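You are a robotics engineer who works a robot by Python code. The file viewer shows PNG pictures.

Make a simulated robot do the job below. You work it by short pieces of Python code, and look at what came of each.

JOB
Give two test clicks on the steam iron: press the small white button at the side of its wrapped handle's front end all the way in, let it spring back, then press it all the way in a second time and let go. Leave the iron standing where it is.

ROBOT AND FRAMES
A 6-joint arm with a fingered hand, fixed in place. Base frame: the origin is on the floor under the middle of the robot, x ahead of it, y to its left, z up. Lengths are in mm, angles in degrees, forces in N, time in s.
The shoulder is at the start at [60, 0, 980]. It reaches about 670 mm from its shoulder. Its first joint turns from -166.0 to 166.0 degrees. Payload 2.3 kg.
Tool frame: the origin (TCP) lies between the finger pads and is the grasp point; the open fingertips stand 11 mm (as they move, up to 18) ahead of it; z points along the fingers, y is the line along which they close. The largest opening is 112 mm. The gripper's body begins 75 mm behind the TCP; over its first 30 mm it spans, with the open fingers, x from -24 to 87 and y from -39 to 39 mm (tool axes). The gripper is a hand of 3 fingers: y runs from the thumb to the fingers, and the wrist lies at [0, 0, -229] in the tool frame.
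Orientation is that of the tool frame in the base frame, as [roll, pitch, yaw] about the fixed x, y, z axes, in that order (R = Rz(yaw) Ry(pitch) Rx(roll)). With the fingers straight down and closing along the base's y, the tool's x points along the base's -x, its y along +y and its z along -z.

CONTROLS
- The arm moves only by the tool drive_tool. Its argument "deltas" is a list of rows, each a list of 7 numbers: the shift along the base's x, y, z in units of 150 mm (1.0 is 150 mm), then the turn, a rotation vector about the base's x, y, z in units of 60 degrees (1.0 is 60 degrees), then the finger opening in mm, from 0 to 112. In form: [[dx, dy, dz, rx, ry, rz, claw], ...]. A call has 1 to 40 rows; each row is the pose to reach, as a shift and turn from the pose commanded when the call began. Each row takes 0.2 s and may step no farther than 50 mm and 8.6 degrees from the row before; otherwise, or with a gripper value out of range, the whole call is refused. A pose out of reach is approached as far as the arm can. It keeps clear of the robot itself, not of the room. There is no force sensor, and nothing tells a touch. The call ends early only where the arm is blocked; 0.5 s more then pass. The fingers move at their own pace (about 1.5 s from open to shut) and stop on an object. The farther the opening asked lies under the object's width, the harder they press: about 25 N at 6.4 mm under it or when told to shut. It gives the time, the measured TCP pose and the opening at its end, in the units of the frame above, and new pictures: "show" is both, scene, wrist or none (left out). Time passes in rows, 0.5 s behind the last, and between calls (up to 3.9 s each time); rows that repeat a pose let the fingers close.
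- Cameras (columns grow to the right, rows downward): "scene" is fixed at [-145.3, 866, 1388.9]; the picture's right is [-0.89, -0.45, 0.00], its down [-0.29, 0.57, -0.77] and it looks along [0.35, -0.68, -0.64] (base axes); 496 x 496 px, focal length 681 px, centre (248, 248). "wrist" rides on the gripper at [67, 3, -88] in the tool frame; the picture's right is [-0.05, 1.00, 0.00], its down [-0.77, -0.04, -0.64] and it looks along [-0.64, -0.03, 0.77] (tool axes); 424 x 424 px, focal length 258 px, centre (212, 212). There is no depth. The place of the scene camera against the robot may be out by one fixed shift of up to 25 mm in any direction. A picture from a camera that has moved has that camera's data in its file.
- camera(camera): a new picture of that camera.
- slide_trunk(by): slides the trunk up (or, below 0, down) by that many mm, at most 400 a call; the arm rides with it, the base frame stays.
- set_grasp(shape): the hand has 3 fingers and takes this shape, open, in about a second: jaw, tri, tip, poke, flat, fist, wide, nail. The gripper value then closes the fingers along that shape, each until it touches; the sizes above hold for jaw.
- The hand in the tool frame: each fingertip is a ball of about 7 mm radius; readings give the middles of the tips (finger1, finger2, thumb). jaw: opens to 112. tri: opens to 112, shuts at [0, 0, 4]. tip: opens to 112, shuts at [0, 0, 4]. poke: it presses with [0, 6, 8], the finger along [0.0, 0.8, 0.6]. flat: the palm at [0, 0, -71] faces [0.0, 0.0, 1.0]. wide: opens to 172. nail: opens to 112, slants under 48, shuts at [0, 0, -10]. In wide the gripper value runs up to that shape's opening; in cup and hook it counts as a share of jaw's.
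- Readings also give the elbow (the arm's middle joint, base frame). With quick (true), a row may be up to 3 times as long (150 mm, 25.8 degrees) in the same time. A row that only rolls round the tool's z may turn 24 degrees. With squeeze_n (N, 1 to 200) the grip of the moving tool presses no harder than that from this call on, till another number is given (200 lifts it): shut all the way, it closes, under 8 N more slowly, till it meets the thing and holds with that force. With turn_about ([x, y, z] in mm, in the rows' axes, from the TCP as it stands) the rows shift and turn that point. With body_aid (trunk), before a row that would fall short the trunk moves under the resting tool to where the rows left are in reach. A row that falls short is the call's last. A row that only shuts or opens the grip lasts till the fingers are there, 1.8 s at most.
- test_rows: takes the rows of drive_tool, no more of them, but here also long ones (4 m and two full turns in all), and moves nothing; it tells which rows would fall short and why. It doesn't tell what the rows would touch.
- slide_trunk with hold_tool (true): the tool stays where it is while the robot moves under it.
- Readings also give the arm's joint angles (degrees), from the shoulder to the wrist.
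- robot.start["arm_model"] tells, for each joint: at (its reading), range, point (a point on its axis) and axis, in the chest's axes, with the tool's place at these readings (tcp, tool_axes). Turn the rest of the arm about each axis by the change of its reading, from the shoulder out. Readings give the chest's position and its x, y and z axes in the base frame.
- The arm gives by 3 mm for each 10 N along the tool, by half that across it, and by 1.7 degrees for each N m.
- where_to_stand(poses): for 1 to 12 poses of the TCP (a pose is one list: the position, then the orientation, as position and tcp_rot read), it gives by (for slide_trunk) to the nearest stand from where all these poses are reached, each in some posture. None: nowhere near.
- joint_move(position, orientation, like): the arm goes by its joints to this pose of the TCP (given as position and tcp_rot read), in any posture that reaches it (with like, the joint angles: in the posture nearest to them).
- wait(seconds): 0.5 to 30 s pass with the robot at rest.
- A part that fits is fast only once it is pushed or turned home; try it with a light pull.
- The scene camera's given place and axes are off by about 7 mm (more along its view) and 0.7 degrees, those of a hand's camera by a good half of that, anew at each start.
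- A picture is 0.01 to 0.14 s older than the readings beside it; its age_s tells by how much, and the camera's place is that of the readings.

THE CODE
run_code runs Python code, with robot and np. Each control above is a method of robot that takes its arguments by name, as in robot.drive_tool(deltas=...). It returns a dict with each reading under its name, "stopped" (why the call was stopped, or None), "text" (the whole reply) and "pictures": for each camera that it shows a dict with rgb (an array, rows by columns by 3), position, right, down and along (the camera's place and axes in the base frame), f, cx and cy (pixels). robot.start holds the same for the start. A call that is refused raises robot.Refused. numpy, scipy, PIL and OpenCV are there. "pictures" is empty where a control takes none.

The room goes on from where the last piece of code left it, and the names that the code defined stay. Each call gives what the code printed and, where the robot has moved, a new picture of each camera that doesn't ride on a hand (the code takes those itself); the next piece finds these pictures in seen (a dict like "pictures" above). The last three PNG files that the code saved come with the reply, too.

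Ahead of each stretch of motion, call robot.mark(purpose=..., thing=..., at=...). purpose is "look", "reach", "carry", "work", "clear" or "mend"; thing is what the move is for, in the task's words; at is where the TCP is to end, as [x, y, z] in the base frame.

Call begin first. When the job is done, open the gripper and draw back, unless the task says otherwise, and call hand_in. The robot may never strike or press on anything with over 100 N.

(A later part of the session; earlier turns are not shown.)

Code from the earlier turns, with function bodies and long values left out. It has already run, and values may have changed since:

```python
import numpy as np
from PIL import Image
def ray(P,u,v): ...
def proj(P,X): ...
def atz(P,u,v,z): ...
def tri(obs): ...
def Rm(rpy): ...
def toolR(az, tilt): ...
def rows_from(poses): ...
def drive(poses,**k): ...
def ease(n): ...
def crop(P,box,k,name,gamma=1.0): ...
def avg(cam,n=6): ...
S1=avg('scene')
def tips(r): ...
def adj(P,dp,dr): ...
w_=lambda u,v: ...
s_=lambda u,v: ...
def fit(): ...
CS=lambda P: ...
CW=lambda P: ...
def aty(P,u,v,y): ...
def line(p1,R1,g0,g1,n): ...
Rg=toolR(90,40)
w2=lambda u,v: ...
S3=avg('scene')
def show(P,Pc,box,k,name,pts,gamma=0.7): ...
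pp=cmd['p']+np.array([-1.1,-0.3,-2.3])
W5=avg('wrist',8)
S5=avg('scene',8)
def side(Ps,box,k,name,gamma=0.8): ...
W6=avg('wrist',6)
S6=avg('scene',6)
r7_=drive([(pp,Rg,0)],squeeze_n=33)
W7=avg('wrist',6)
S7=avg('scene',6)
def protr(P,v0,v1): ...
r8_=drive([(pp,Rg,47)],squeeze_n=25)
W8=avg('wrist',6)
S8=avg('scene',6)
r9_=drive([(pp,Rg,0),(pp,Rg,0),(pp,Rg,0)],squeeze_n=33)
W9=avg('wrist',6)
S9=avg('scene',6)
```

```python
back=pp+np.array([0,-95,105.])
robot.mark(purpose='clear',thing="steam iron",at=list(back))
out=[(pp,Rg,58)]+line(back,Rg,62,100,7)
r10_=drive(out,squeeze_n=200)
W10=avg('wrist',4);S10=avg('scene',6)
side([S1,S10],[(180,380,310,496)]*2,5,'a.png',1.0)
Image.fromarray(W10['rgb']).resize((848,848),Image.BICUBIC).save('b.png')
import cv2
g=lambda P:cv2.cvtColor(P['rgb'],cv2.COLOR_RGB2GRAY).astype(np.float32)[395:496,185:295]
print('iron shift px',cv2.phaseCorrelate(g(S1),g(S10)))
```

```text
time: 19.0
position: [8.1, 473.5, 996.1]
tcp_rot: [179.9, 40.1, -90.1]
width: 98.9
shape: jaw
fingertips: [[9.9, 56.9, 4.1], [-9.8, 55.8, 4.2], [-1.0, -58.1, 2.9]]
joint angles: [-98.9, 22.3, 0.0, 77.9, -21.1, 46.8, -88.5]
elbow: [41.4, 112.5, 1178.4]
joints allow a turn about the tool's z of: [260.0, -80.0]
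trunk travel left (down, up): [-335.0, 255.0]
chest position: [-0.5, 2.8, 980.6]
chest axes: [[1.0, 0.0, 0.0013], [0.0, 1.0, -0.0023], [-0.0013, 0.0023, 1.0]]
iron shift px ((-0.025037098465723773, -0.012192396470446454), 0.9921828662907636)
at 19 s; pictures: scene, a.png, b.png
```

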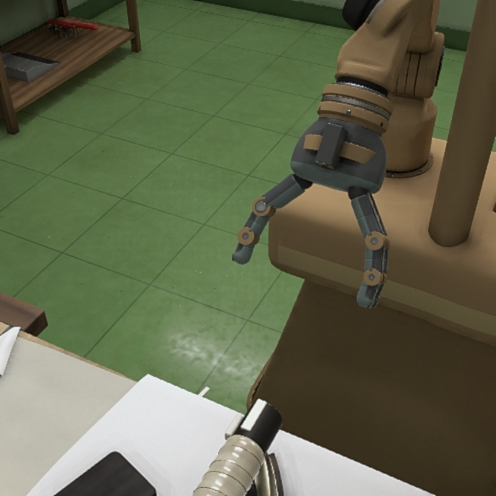

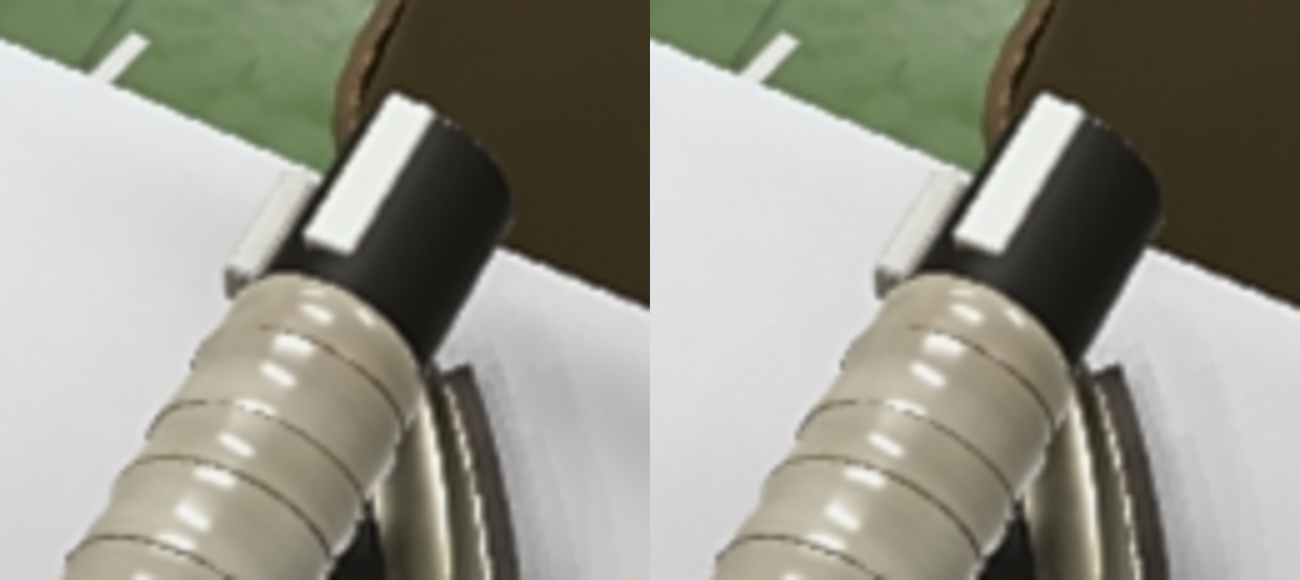

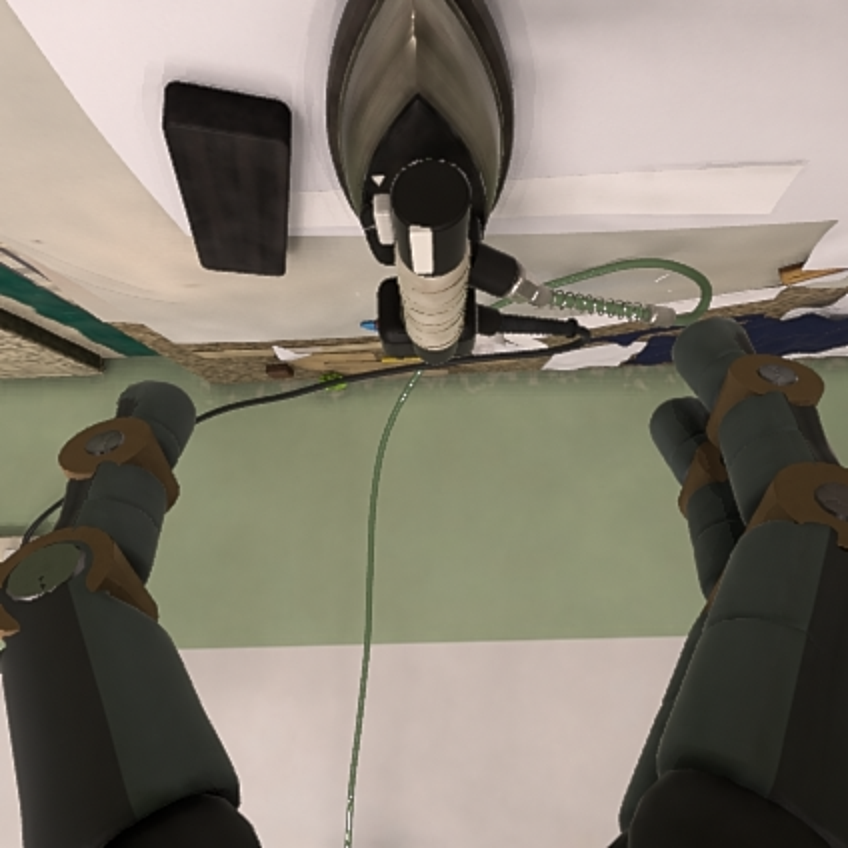

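Request:
hand_in()

```text
Handed in.
```

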